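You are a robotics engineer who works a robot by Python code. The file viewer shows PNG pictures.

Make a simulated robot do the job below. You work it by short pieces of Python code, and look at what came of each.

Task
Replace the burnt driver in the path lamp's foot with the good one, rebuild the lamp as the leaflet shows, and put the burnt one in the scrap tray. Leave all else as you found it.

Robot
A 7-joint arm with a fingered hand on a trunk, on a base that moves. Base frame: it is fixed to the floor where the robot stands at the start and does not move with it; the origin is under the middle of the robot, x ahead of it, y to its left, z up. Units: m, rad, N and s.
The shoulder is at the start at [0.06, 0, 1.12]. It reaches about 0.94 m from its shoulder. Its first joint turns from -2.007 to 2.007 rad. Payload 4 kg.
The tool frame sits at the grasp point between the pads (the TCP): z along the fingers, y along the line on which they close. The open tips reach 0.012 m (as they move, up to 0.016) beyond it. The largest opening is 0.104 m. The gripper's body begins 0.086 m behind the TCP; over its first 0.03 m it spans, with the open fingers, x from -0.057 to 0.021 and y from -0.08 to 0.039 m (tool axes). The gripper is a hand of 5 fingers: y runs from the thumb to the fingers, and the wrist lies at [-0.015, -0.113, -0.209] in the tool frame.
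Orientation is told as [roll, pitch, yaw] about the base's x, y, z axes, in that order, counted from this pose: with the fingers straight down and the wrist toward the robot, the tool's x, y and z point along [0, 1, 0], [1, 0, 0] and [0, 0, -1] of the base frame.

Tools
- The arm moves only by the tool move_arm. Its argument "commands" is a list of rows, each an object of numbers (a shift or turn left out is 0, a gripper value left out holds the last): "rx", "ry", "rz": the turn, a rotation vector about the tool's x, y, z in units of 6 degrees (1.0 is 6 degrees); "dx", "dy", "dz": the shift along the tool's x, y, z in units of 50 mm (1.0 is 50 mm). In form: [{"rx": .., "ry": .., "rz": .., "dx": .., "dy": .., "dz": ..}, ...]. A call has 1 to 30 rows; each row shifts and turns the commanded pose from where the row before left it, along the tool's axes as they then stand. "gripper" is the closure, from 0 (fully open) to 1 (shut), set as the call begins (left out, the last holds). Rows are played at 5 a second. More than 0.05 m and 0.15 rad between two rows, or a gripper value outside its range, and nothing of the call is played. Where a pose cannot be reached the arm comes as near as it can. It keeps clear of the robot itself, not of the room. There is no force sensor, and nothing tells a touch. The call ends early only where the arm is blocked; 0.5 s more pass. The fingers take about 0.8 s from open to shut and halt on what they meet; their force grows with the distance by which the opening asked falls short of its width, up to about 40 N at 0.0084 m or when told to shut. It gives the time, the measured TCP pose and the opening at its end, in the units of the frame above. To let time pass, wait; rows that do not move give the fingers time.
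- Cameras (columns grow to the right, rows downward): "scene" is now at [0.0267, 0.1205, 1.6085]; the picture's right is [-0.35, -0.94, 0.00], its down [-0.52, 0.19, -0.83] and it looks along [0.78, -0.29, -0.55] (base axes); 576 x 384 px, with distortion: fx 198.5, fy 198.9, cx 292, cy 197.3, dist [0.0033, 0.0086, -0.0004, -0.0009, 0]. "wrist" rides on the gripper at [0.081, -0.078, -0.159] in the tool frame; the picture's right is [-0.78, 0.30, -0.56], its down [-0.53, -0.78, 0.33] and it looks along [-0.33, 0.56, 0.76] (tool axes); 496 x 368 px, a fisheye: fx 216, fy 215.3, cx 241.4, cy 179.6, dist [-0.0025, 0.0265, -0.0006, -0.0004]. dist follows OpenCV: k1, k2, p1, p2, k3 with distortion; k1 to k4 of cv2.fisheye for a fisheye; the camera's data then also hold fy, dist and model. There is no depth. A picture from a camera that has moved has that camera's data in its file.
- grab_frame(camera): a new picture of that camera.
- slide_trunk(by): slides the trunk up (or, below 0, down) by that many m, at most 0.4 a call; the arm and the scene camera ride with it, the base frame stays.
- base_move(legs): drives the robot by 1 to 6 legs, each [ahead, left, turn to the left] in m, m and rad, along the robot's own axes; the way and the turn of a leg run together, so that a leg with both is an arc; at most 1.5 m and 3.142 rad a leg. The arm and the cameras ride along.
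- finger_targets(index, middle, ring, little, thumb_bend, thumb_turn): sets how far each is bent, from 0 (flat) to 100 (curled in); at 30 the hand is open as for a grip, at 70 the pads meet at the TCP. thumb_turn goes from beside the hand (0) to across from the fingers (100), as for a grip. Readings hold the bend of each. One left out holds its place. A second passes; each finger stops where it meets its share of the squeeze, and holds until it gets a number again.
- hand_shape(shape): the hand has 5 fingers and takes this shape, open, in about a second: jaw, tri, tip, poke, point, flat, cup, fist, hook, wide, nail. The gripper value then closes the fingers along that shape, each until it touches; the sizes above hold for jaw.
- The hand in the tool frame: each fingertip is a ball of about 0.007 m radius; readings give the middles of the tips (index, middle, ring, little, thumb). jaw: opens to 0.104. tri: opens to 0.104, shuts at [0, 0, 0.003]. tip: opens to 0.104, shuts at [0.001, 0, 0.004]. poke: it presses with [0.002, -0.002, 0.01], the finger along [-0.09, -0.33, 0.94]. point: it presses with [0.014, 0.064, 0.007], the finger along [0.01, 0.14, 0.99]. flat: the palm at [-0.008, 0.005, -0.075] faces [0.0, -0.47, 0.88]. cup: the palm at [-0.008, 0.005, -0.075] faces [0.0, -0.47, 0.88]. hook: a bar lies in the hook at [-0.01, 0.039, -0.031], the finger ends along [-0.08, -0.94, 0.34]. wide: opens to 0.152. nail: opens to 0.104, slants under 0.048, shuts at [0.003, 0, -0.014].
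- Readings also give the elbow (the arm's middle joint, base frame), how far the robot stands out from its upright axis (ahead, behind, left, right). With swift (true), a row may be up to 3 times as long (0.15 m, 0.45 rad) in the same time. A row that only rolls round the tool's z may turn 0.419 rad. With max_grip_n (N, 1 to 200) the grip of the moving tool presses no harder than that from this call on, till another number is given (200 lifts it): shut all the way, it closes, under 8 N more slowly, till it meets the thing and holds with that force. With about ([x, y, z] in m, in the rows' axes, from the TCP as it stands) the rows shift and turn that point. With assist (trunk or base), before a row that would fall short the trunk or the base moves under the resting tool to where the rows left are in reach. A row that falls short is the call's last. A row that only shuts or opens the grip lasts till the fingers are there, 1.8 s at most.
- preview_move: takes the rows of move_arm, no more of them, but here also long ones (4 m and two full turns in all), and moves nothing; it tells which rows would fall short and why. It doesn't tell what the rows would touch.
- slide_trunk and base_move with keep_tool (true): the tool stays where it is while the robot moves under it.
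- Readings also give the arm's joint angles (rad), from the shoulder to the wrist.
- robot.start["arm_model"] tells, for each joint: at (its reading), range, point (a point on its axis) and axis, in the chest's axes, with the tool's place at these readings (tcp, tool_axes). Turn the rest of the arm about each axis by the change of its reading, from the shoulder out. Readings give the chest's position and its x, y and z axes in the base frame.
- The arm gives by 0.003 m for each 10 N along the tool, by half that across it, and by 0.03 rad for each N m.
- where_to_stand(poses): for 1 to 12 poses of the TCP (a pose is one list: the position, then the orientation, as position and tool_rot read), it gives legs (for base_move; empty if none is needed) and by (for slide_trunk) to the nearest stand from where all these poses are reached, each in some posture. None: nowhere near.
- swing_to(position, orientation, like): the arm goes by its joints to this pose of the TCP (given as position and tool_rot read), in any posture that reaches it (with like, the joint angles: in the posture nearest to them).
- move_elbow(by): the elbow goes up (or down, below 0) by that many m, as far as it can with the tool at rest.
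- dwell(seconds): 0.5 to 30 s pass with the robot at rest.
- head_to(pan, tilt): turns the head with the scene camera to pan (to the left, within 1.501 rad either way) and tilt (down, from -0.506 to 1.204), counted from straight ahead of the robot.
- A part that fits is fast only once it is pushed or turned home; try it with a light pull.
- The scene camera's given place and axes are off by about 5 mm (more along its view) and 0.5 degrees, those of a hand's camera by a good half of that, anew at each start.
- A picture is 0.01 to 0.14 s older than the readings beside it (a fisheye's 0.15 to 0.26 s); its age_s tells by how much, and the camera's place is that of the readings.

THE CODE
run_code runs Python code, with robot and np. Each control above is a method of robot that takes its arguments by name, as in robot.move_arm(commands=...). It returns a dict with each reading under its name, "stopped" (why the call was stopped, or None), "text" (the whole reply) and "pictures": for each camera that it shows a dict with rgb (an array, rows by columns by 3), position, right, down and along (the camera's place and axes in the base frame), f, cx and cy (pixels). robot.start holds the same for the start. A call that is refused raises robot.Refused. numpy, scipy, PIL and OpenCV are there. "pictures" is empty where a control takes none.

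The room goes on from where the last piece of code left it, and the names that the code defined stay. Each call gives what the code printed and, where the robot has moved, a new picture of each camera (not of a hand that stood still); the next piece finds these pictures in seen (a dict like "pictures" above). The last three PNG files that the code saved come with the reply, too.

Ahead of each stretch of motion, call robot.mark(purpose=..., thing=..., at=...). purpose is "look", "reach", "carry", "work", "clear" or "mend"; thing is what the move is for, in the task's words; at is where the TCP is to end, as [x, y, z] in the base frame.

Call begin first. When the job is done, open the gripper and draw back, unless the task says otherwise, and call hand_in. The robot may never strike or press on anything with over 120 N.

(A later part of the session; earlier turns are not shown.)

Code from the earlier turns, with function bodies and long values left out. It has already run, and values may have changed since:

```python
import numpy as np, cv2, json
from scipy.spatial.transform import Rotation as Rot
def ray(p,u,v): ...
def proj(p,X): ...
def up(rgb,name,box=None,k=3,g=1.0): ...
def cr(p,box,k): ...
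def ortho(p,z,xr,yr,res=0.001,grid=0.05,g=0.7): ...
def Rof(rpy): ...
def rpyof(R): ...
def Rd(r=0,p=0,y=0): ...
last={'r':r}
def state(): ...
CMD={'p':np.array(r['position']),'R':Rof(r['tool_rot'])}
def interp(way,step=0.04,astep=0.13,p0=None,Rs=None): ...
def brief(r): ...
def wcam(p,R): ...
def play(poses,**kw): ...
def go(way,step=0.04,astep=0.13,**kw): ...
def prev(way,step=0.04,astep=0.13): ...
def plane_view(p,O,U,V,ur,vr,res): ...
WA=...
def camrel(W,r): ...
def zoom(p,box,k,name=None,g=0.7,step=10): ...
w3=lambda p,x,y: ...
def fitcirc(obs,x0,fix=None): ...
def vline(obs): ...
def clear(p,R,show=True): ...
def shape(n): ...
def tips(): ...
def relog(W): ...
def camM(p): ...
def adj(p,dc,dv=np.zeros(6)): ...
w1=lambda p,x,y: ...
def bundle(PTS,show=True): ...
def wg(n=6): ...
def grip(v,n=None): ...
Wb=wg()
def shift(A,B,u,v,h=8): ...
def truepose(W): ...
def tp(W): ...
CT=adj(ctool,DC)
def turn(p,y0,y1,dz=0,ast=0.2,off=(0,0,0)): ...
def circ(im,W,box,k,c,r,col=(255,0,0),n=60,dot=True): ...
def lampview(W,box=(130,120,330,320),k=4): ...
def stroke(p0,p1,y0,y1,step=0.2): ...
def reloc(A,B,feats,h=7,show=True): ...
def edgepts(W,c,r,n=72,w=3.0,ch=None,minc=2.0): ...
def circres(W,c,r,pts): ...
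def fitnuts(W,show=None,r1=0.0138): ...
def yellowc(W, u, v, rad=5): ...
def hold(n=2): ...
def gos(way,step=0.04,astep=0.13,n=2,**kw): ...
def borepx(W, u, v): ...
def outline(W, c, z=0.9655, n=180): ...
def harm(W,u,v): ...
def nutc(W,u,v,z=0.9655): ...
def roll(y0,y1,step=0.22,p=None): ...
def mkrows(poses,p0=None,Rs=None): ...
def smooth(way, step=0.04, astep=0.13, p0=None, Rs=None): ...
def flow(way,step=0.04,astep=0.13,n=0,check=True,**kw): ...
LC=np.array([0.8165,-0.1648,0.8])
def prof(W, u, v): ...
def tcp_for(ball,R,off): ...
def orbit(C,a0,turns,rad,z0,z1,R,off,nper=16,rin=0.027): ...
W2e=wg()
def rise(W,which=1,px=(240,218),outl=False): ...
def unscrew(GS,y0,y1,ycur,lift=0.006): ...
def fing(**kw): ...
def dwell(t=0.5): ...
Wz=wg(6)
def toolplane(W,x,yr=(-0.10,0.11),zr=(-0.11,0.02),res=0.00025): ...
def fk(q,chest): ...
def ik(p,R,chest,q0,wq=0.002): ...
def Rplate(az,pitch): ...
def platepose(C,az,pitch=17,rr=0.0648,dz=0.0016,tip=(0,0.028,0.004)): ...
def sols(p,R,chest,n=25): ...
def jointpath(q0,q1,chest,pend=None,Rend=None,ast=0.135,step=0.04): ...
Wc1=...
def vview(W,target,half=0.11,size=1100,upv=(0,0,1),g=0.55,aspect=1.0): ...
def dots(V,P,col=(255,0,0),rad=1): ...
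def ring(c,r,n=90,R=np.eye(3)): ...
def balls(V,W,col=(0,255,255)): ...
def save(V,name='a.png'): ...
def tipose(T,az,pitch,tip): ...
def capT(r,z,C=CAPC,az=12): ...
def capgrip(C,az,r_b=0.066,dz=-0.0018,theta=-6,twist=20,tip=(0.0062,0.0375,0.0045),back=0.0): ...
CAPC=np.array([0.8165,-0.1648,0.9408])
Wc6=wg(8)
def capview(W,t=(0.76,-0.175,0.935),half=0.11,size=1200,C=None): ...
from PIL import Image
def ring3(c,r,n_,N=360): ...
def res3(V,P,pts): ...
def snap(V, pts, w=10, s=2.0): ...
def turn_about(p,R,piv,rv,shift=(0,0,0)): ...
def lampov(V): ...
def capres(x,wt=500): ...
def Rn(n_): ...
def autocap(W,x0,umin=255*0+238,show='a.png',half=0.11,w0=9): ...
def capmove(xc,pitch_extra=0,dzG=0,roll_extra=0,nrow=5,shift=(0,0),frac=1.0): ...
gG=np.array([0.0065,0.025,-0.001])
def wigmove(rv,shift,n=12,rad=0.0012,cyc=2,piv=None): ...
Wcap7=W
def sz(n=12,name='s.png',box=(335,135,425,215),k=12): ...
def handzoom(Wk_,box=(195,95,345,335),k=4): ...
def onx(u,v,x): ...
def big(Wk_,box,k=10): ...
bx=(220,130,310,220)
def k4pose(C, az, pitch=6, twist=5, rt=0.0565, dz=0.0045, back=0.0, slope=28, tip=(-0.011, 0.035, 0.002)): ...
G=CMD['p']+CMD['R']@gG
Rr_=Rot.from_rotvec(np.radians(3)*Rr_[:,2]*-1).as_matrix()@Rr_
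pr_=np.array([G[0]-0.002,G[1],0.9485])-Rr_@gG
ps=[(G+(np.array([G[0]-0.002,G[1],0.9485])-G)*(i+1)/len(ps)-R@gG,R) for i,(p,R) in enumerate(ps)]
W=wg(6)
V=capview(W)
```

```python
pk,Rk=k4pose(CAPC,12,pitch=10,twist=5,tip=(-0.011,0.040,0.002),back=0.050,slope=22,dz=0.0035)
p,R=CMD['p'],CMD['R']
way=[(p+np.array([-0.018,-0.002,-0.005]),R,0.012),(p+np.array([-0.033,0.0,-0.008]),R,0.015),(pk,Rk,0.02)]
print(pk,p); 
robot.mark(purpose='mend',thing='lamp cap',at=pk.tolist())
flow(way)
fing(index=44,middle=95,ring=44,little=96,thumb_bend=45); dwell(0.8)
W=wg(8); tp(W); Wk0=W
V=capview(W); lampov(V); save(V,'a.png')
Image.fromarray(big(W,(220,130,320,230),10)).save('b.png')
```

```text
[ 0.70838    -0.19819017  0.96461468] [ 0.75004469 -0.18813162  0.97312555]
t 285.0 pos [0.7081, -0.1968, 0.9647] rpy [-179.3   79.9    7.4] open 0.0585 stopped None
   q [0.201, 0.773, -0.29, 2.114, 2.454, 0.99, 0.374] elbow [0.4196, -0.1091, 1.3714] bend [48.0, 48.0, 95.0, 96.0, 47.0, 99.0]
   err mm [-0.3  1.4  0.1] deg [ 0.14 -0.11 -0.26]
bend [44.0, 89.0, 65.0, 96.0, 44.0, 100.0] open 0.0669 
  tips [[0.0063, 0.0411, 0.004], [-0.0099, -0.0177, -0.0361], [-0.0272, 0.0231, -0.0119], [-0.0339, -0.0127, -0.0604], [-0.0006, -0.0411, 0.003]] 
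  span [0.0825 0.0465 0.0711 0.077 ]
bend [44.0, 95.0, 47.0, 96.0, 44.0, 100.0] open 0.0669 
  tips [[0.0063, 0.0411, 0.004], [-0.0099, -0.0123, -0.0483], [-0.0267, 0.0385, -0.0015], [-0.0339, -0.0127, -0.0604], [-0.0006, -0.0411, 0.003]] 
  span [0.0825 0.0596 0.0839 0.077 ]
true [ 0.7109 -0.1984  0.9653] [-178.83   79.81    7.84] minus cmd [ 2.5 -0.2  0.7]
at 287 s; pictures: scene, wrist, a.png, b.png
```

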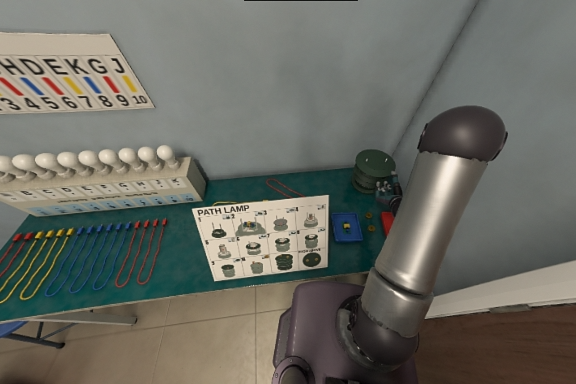

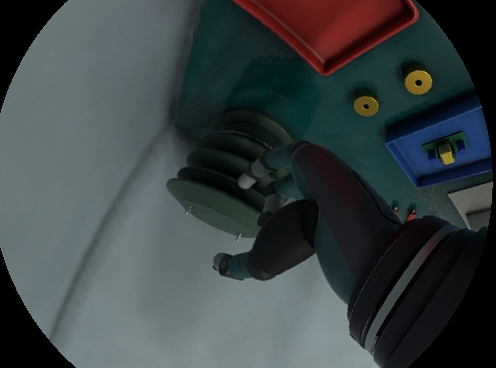

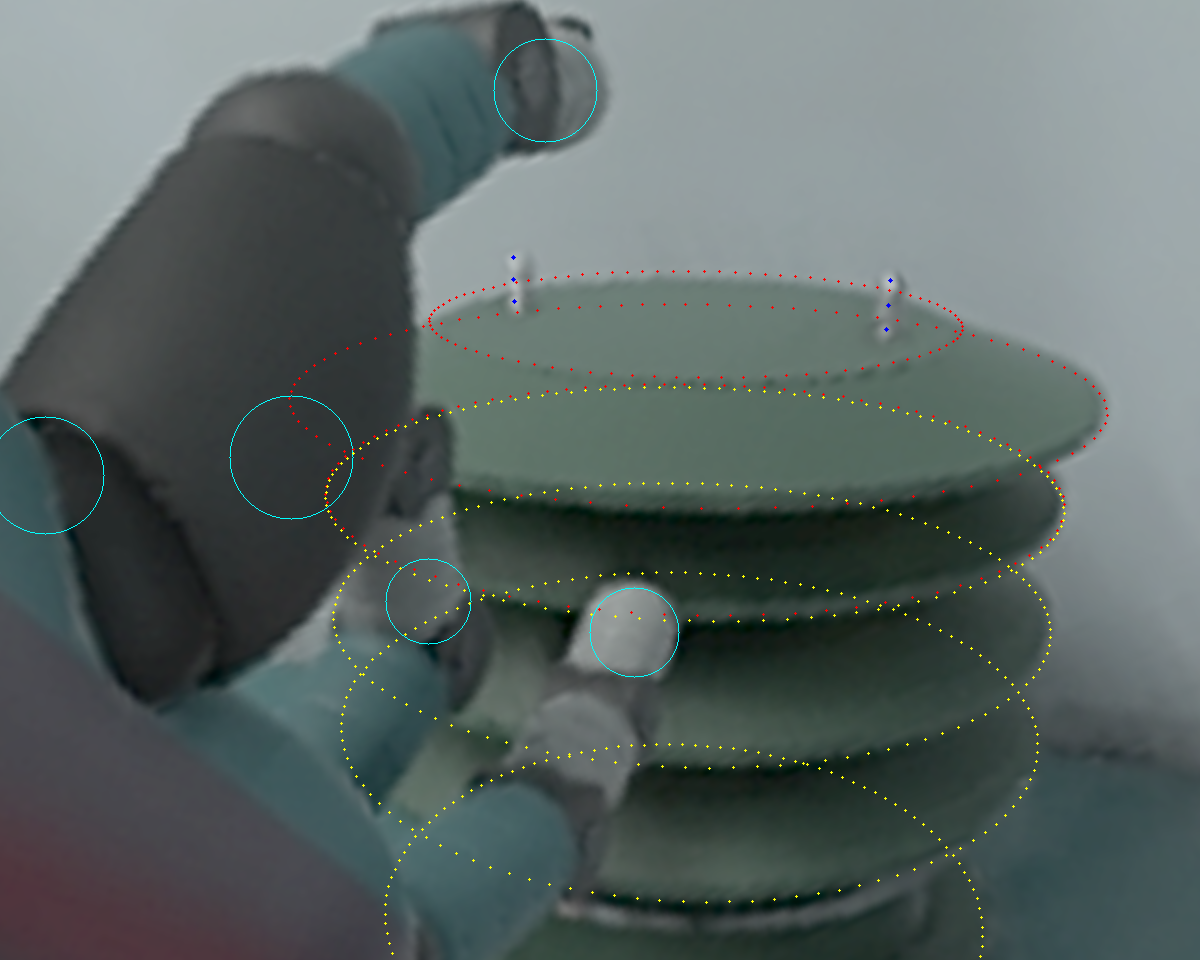

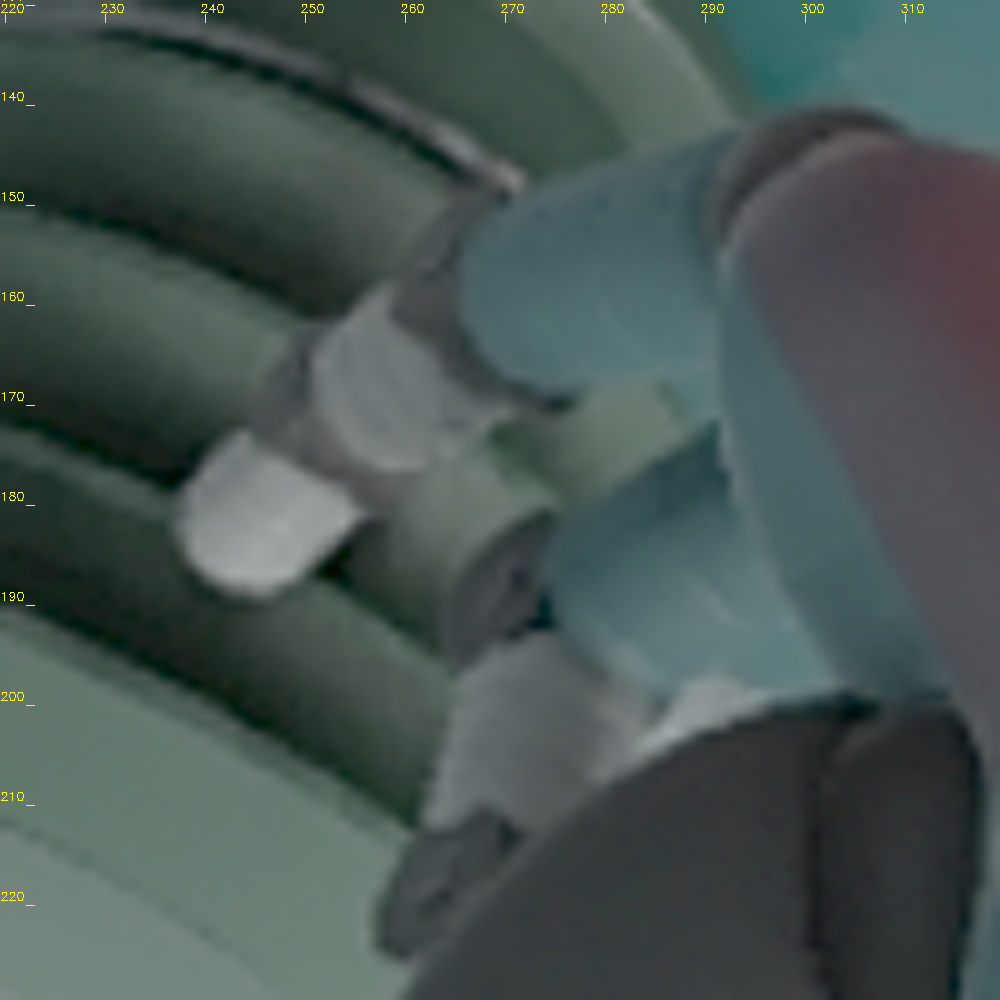

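```python
CK=np.array([0.8150,-0.1648,0.9395])
def k4(back,C=CK,az=12,dz=0.0065,pitch=14): return k4pose(C,az,pitch=pitch,twist=7,rt=0.0505,dz=dz,back=back,slope=27,tip=(-0.0105,0.0415,0.0015))
way=[k4(0.043)+(0.01,),k4(0.010)+(0.007,)]
print(CMD['p'],[w[0].round(4) for w in way])
robot.mark(purpose='reach',thing='lamp cap',at=k4(0)[0].tolist())
gos(way,n=3)
W=wg(8); tp(W); tips()
V=capview(W); lampov(V); save(V,'a.png')
Image.fromarray(big(W,(220,130,320,230),10)).save('b.png'); S=sz(k=8)
```

```text
[ 0.70838    -0.19819017  0.96461468] [array([ 0.7176, -0.1947,  0.9664]), array([ 0.7464, -0.1886,  0.9814])]
t 289.7 pos [0.748, -0.1872, 0.9814] rpy [-179.9   76.     4.8] open 0.067 stopped None
   q [0.157, 0.785, -0.25, 2.04, 2.58, 0.962, 0.354] elbow [0.4248, -0.0992, 1.3675] bend [44.0, 95.0, 44.0, 96.0, 44.0, 100.0]
   err mm [1.6 1.4 0. ] deg [ 0.02 -0.02 -0.28]
true [ 0.7489 -0.1895  0.9837] [-179.59   75.87    5.12] minus cmd [ 2.6 -0.9  2.3]
tips [[0.0068, 0.0409, 0.0036], [-0.0099, -0.0123, -0.0483], [-0.0274, 0.0416, 0.0007], [-0.0339, -0.0127, -0.0604], [-0.0006, -0.0411, 0.003]] open 0.067
at 290 s; pictures: scene, wrist, a.png, b.png, s.png
```

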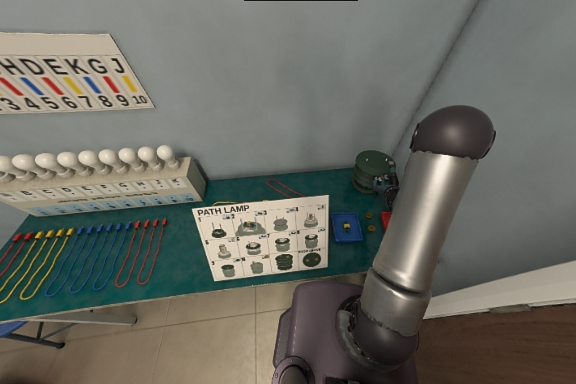

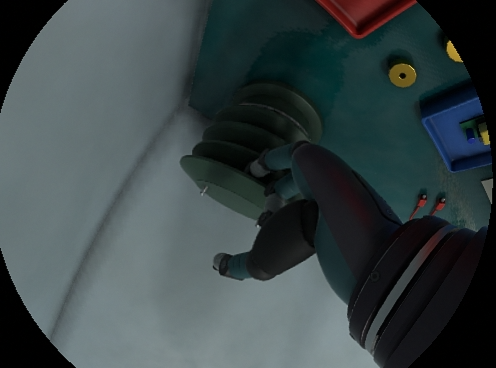

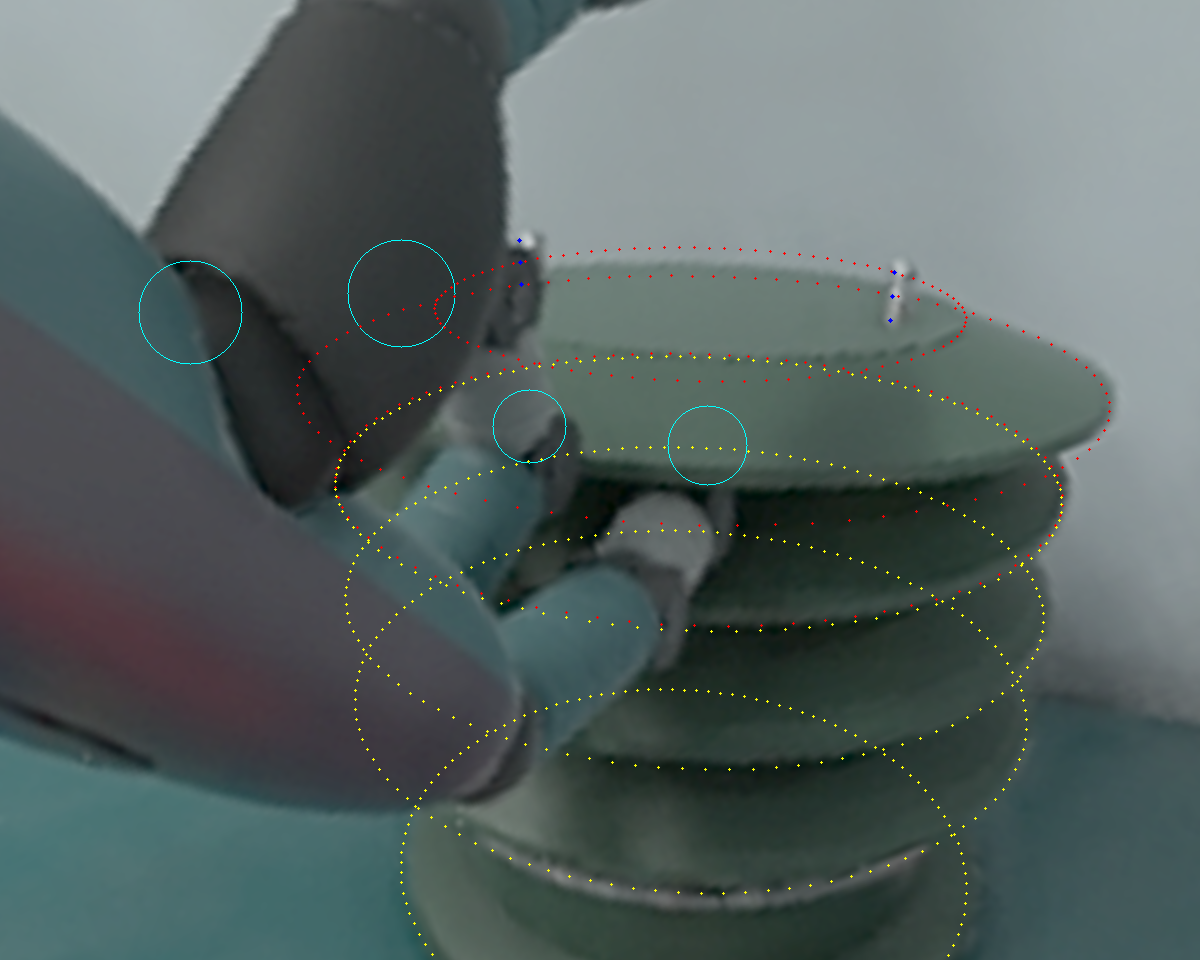

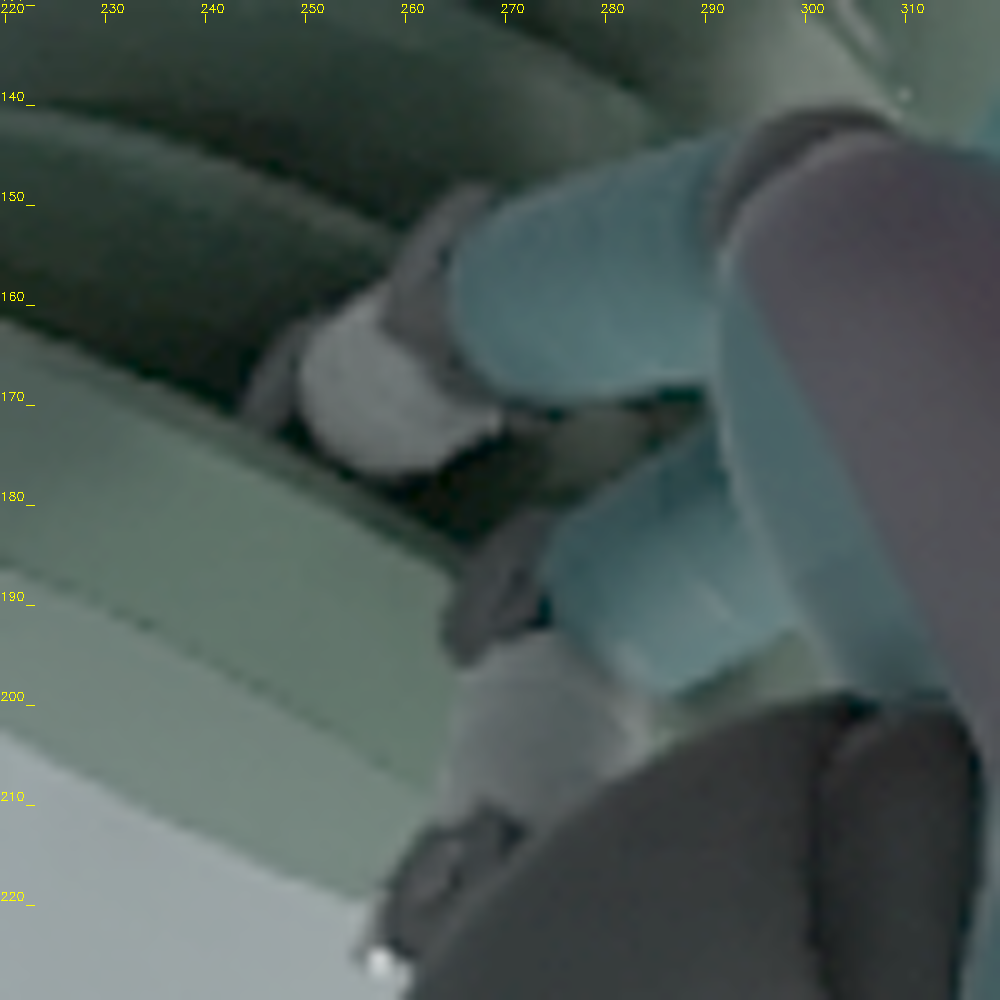

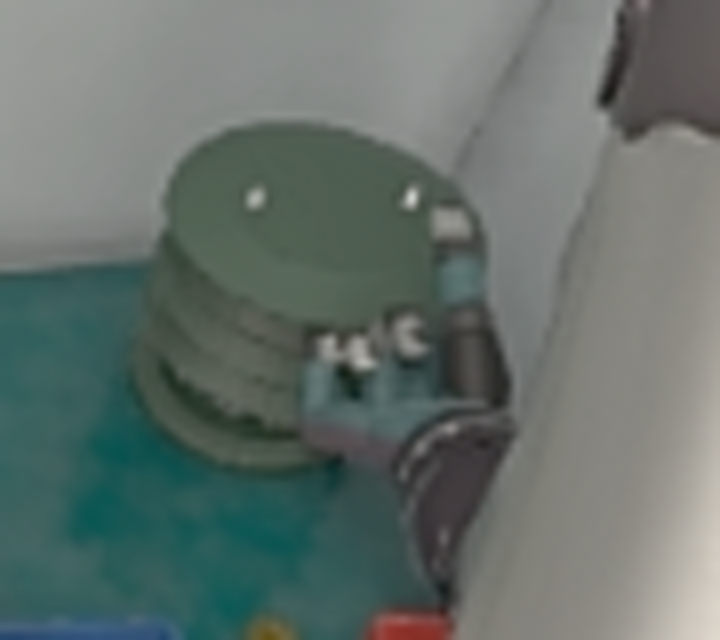

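```python
pk,Rk=k4(0,dz=0.0055,pitch=11)
robot.mark(purpose='reach',thing='lamp cap',at=pk.tolist())
gos([(pk,Rk,0.004)],n=3)
W=wg(8); tp(W); tips(); Wk1=W
xk=autocap(W,[0.819,-0.1645,0.9405,0.07,0.01],umin=255)
Image.fromarray(big(W,(220,130,320,230),10)).save('b.png'); S=sz(k=8)
```

```text
t 291.5 pos [0.7572, -0.1863, 0.9854] rpy [179.2  78.9   3.9] open 0.0664 stopped None
   q [0.145, 0.752, -0.248, 2.012, 2.539, 0.853, 0.4] elbow [0.4168, -0.0943, 1.3777] bend [45.0, 94.0, 44.0, 96.0, 44.0, 100.0]
   err mm [ 0.   0.3 -0.1] deg [-0.15 -0.12 -0.28]
true [ 0.7583 -0.1879  0.9863] [179.76  78.86   4.53] minus cmd [ 1.2 -1.3  0.9]
tips [[0.0064, 0.0401, 0.0039], [-0.0113, -0.0129, -0.0476], [-0.0268, 0.0413, 0.0013], [-0.0339, -0.0127, -0.0604], [-0.0006, -0.0411, 0.003]] open 0.0664
cap [ 0.8228 -0.1647  0.9386  0.0498  0.04  ] top [ 0.8235 -0.1641  0.9528] tilt 3.7 az 39 inl 73 / 95
  top z at rod1 0.9518  top z at rod2 0.9545
at 292 s; pictures: scene, wrist, a.png, b.png, s.png
```

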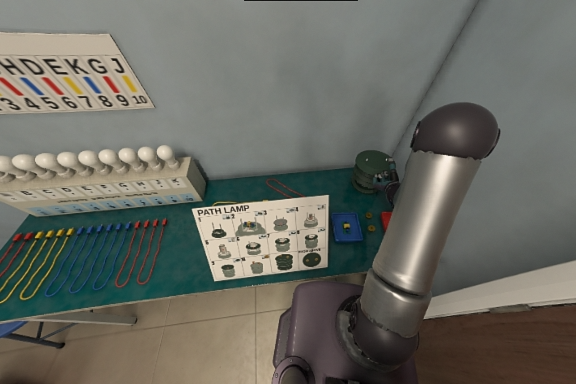

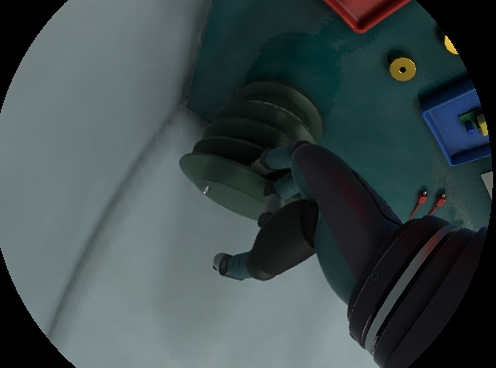

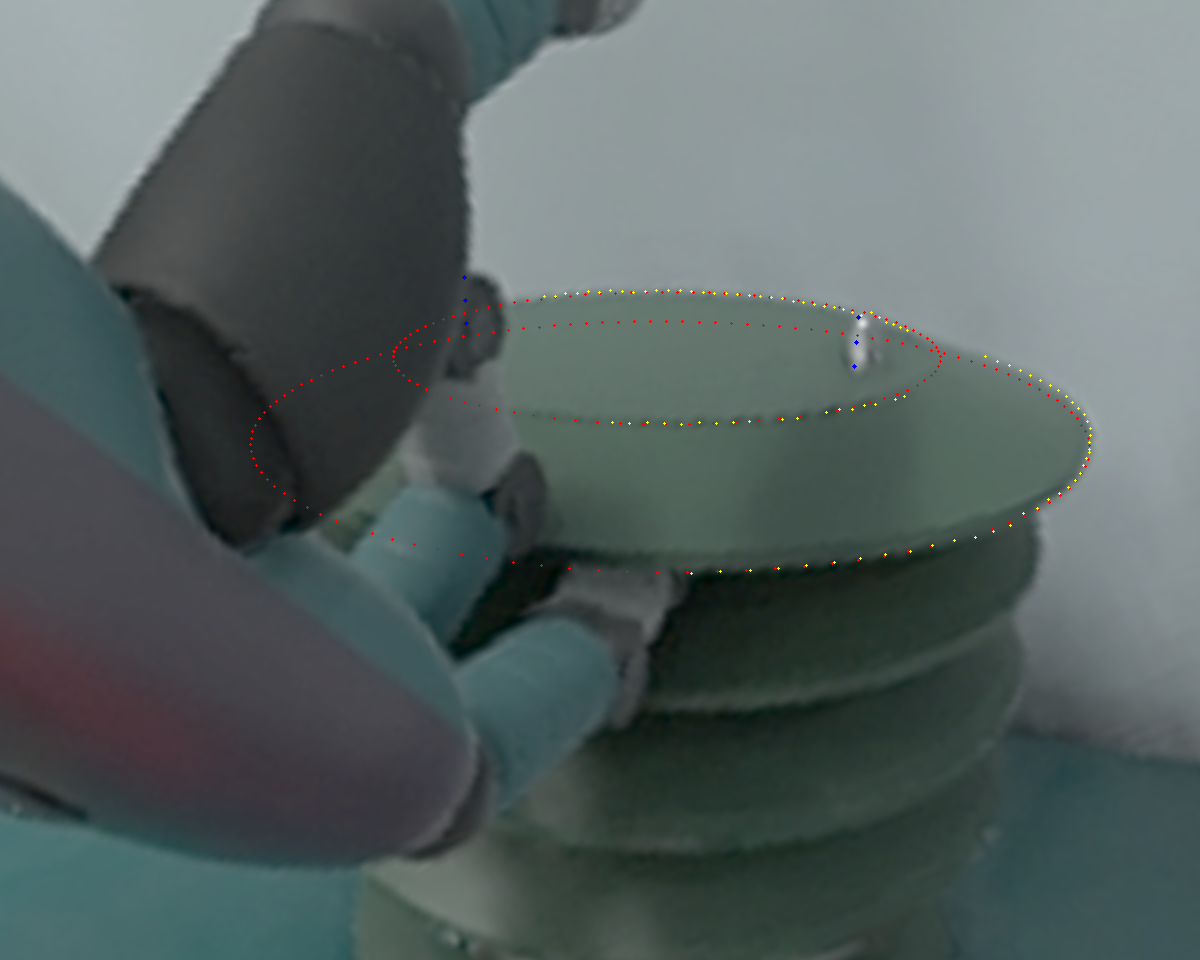

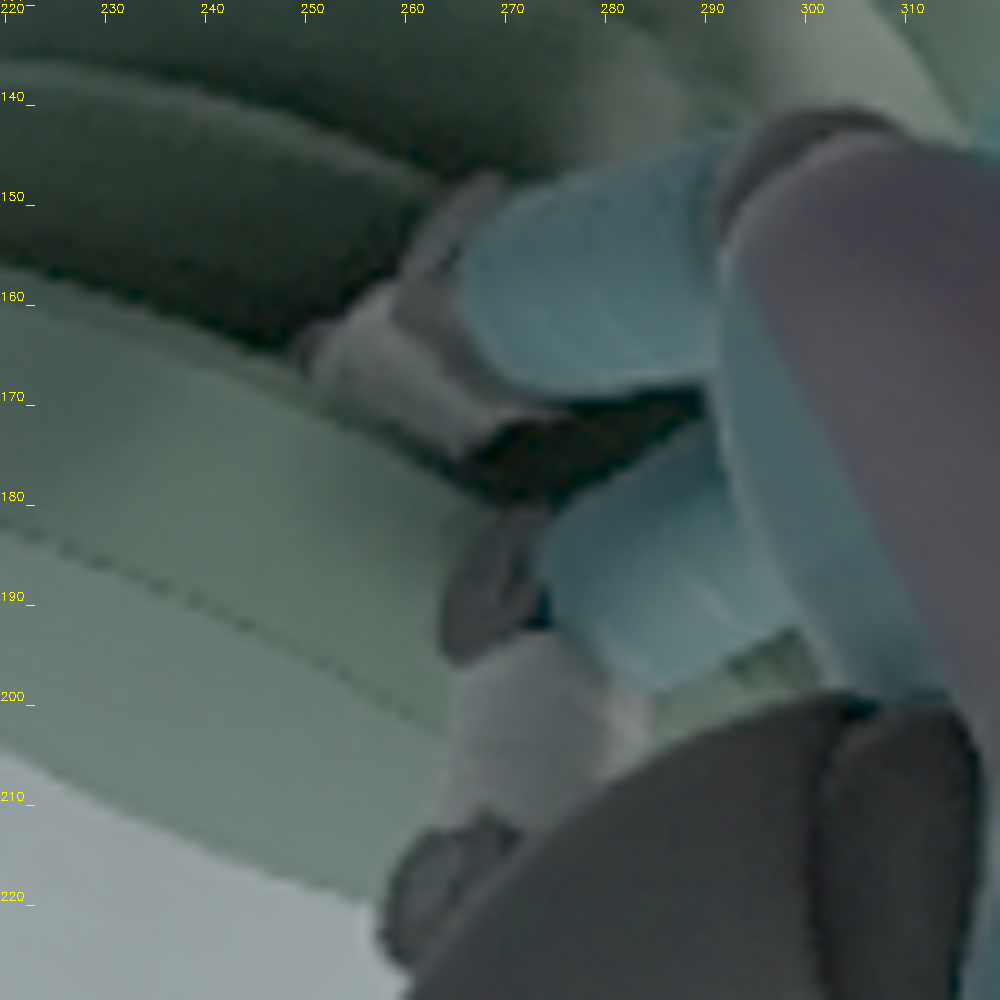

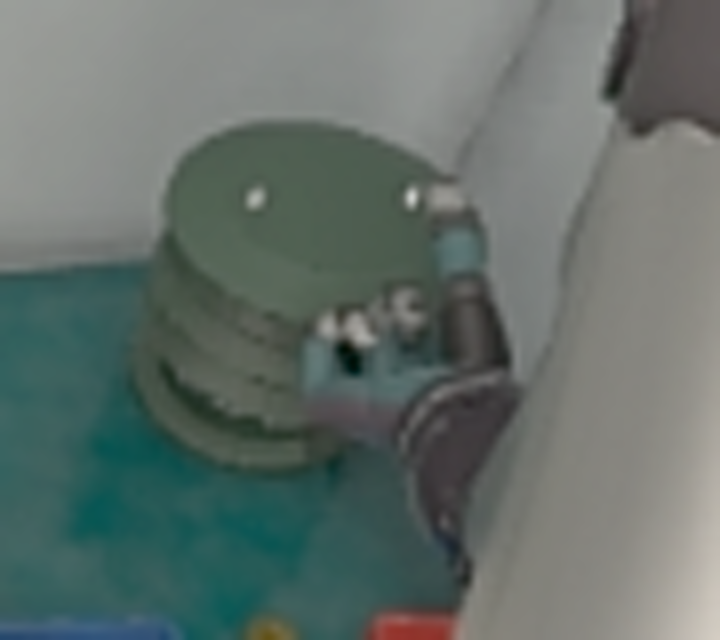

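```python
def capfix(W,x):
    # slide the fit along the view so that its centre lies at the lamp's distance
    o=np.array(W['position']); c=np.array(x[:3]); k=np.linalg.norm(np.array([LC[0]+0.001,LC[1]])-o[:2])/np.linalg.norm(c[:2]-o[:2]); return o+(c-o)*k,k
def gaps(W,x):
    c,k=capfix(W,x); n_=np.array([x[3],x[4],1]); n_/=np.linalg.norm(n_); p,R=truepose(W); print('centre',c.round(4),'scale',round(k,3))
    ft=last['r']['fingertips']
    for nm,f in (('knuckle',(-0.011,0.0234,-0.031)),('index',ft[0]),('ring',ft[2])):
        d=p+R@np.array(f)-c; hz=d@n_; r=np.linalg.norm(d-hz*n_); print(nm,'r',round(r,4),'h',round(hz,4),'normal to top',round((hz-0.002-(0.086*k-r)*0.445)*0.913,4))
gaps(W,xk)
Wr_=Wk0; x0=autocap(Wk0,[0.819,-0.1645,0.9395,0.0,0.0],umin=255,show=None); print(capfix(Wk0,x0))
```

```text
centre [ 0.8186 -0.1668  0.9403] scale 0.982
knuckle r 0.0886 h 0.0122 normal to top 0.011
index r 0.0553 h 0.0039 normal to top -0.0101
ring r 0.0538 h 0.0033 normal to top -0.0113
cap [ 0.8213 -0.1632  0.9382 -0.0035  0.0058] top [ 0.8212 -0.1631  0.9524] tilt 0.4 az 122 inl 94 / 130
  top z at rod1 0.9521  top z at rod2 0.9527
(array([ 0.81761972, -0.16503954,  0.93922181]), np.float64(0.9864659102697814))
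at 292 s; pictures: none, as the robot has not moved
```

```python
h12=np.array([np.cos(np.radians(12)),np.sin(np.radians(12)),0])
q=CMD['p']+0.0025*h12+[0,0,0.0008]
robot.mark(purpose='reach',thing='lamp cap',at=q.tolist())
gos([(q,None,0.002)],n=1)
fing(index=48,ring=49)
W=wg(8); tp(W); Wk2=W
V=capview(W,C=CAPC+[0,0,0.005]); save(V,'a.png')
Image.fromarray(big(W,(220,130,320,230),10)).save('b.png'); S=sz(k=8)
```

```text
t 293.0 pos [0.7595, -0.1851, 0.9855] rpy [179.2  79.    3.9] open 0.0678 stopped None
   q [0.143, 0.752, -0.246, 2.004, 2.538, 0.845, 0.403] elbow [0.4184, -0.0962, 1.3747] bend [43.0, 95.0, 44.0, 96.0, 44.0, 100.0]
   err mm [-0.1  1.  -0.8] deg [-0.16 -0.   -0.28]
bend [47.0, 94.0, 48.0, 96.0, 43.0, 100.0] open 0.0643 
  tips [[0.0065, 0.0376, 0.0021], [-0.0094, -0.0112, -0.0464], [-0.0271, 0.0366, 0.0013], [-0.0339, -0.0127, -0.0604], [-0.0006, -0.0411, 0.003]] 
  span [0.079  0.0584 0.0821 0.077 ]
true [ 0.761  -0.1853  0.9866] [178.79  79.     3.56] minus cmd [1.4 0.8 0.4]
at 295 s; pictures: scene, wrist, a.png, b.png, s.png
```

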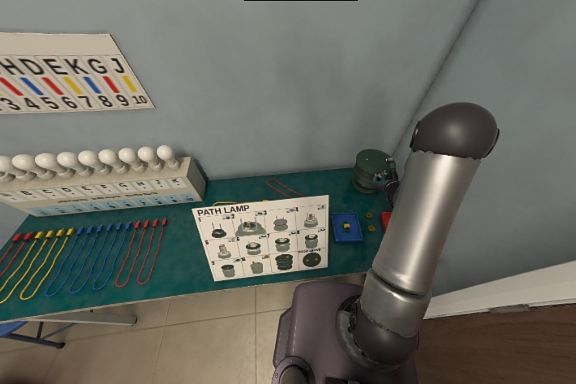

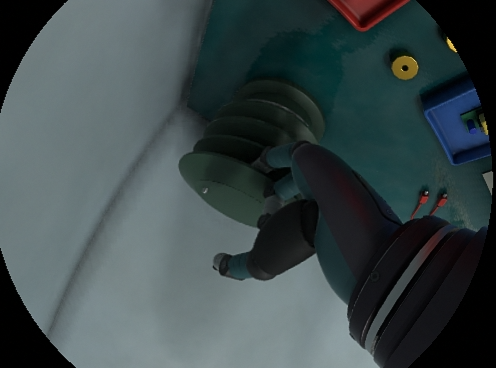

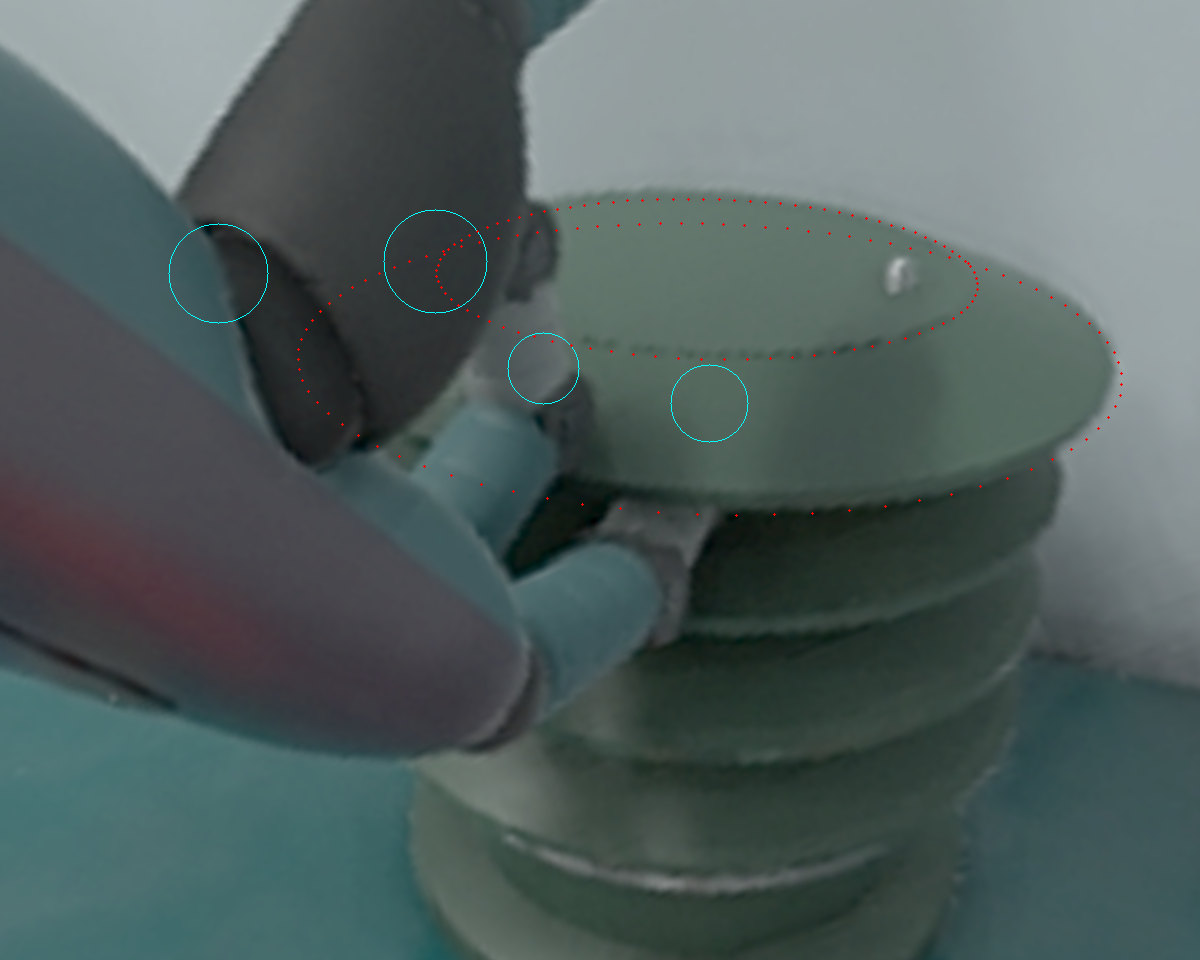

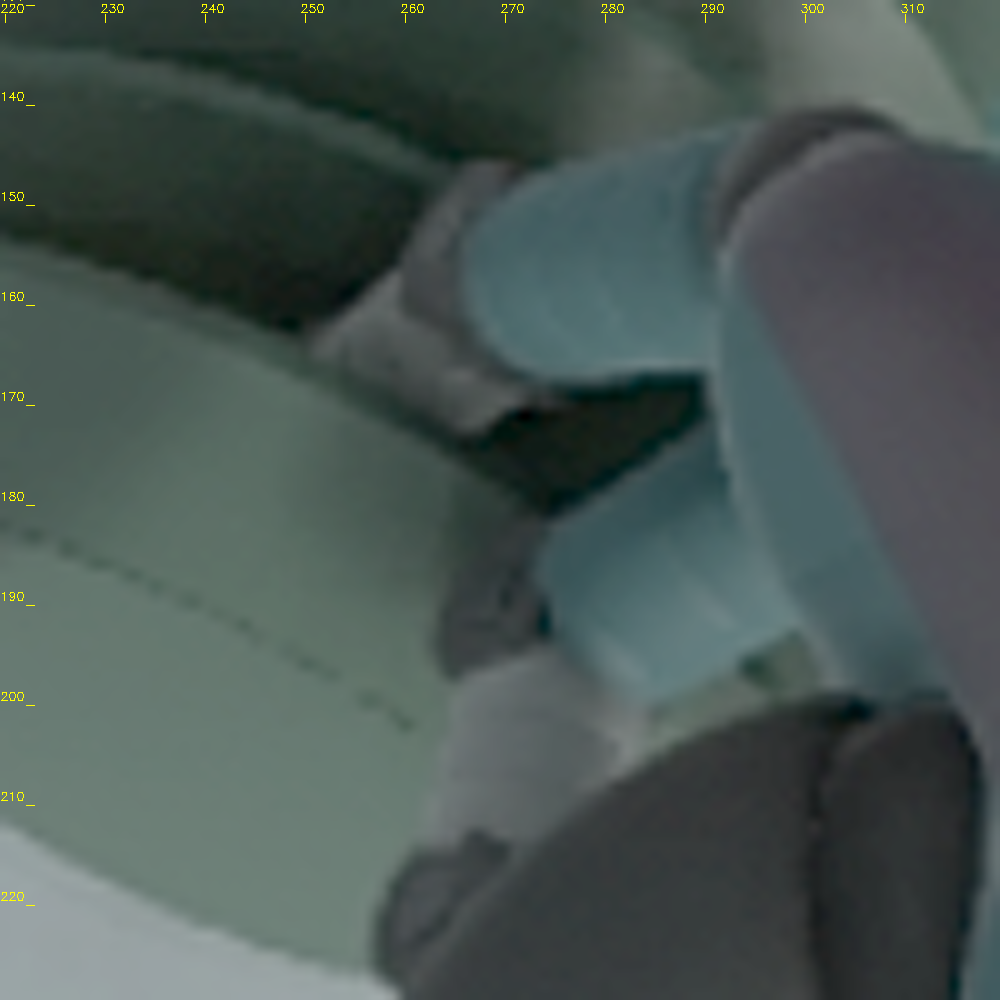

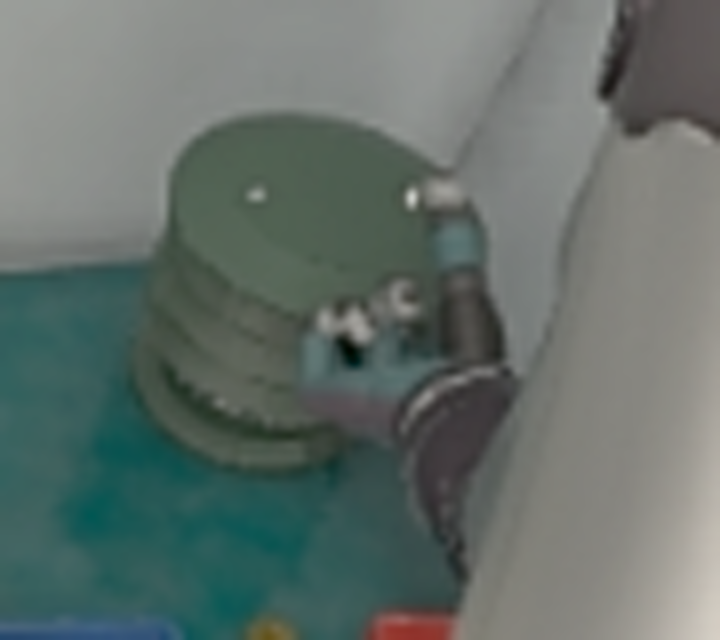

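```python
xk=autocap(W,[0.821,-0.1645,0.9455,0.0,0.0],umin=255,show=None); gaps(W,xk)
q=CMD['p']-0.0012*h12+[0,0,0.010]
robot.mark(purpose='carry',thing='lamp cap',at=q.tolist())
gos([(CMD['p']-0.0012*h12+[0,0,0.002],None),(q,None,0.003)],n=3)
W=wg(8); tp(W); tips(); Wk3=W
xk3=autocap(W,xk+[-0.001,0,0.010,0,0],umin=255); gaps(W,xk3); S=sz(k=8)
```

```text
cap [ 0.8206 -0.1625  0.9458 -0.0091 -0.0225] top [ 0.8204 -0.1628  0.96  ] tilt 1.4 az -112 inl 81 / 97
  top z at rod1 0.9608  top z at rod2 0.9591
centre [ 0.8172 -0.1643  0.9471] scale 0.985
knuckle r 0.0838 h 0.0116 normal to top 0.0084
index r 0.0537 h 0.004 normal to top -0.0108
ring r 0.0507 h 0.004 normal to top -0.012
t 297.1 pos [0.7584, -0.1844, 0.9951] rpy [178.7  79.    3.5] open 0.0639 stopped None
   q [0.145, 0.721, -0.248, 2.012, 2.52, 0.826, 0.417] elbow [0.4112, -0.0951, 1.3816] bend [48.0, 94.0, 48.0, 96.0, 43.0, 100.0]
   err mm [-0.   1.9 -1.2] deg [-0.25 -0.01 -0.23]
true [ 0.7584 -0.1868  0.9965] [178.46  79.11   3.4 ] minus cmd [-0.  -0.5  0.3]
tips [[0.0055, 0.038, 0.0008], [-0.0093, -0.014, -0.0482], [-0.0281, 0.0361, 0.0016], [-0.0339, -0.0127, -0.0604], [-0.0006, -0.0411, 0.003]] open 0.0639
cap [ 0.8052 -0.1631  0.9592  0.008   0.0084] top [ 0.8053 -0.163   0.9734] tilt 0.7 az 46 inl 53 / 90
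  top z at rod1 0.973  top z at rod2 0.9736
centre [ 0.8139 -0.1582  0.9557] scale 1.042
knuckle r 0.0849 h 0.0111 normal to top 0.0064
index r 0.0579 h 0.003 normal to top -0.0119
ring r 0.0496 h 0.0051 normal to top -0.0134
at 298 s; pictures: scene, wrist, a.png, s.png
```

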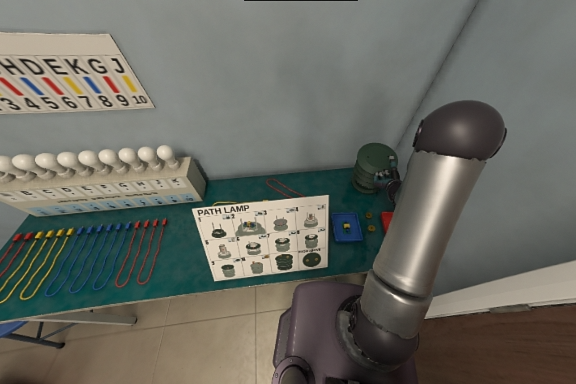

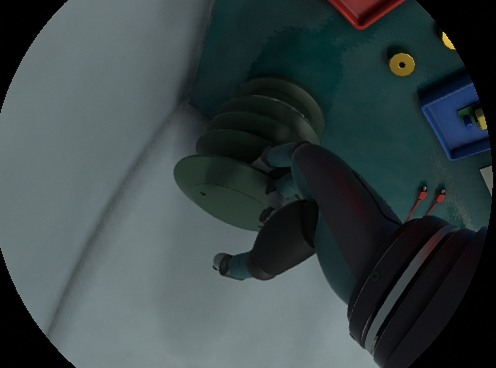

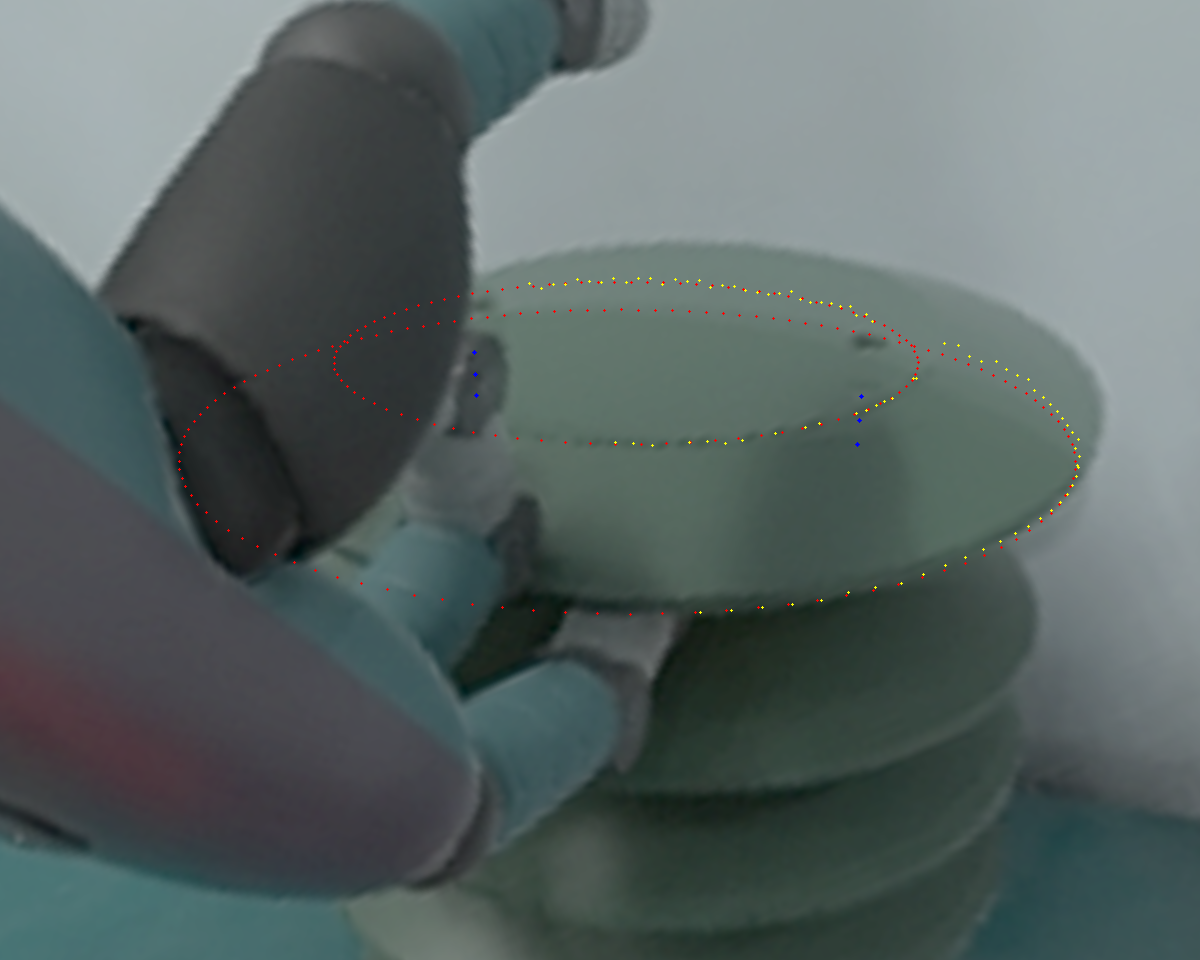

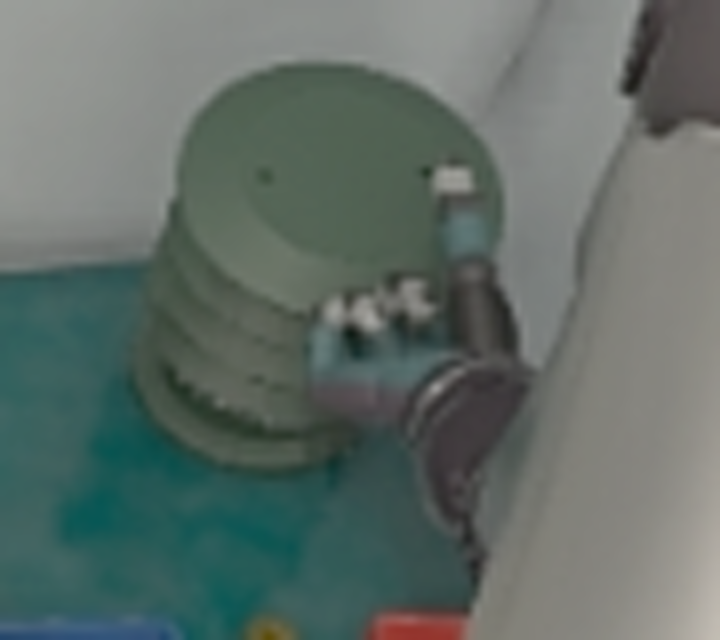

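```python
xk3=autocap(W,[0.8205,-0.1635,0.963,-0.125,-0.01],umin=255,w0=14); gaps(W,xk3)
Image.fromarray(big(W,(165,140,285,240),10)).save('b.png')
```

```text
cap [ 0.8206 -0.1645  0.9607 -0.109   0.0068] top [ 0.819  -0.1644  0.9748] tilt 6.2 az 176 inl 76 / 96
  top z at rod1 0.9735  top z at rod2 0.9756
centre [ 0.818  -0.1658  0.9617] scale 0.989
knuckle r 0.0862 h 0.0152 normal to top 0.0125
index r 0.0574 h 0.0031 normal to top -0.0102
ring r 0.0539 h 0.0054 normal to top -0.0095
at 298 s; pictures: a.png, b.png
```

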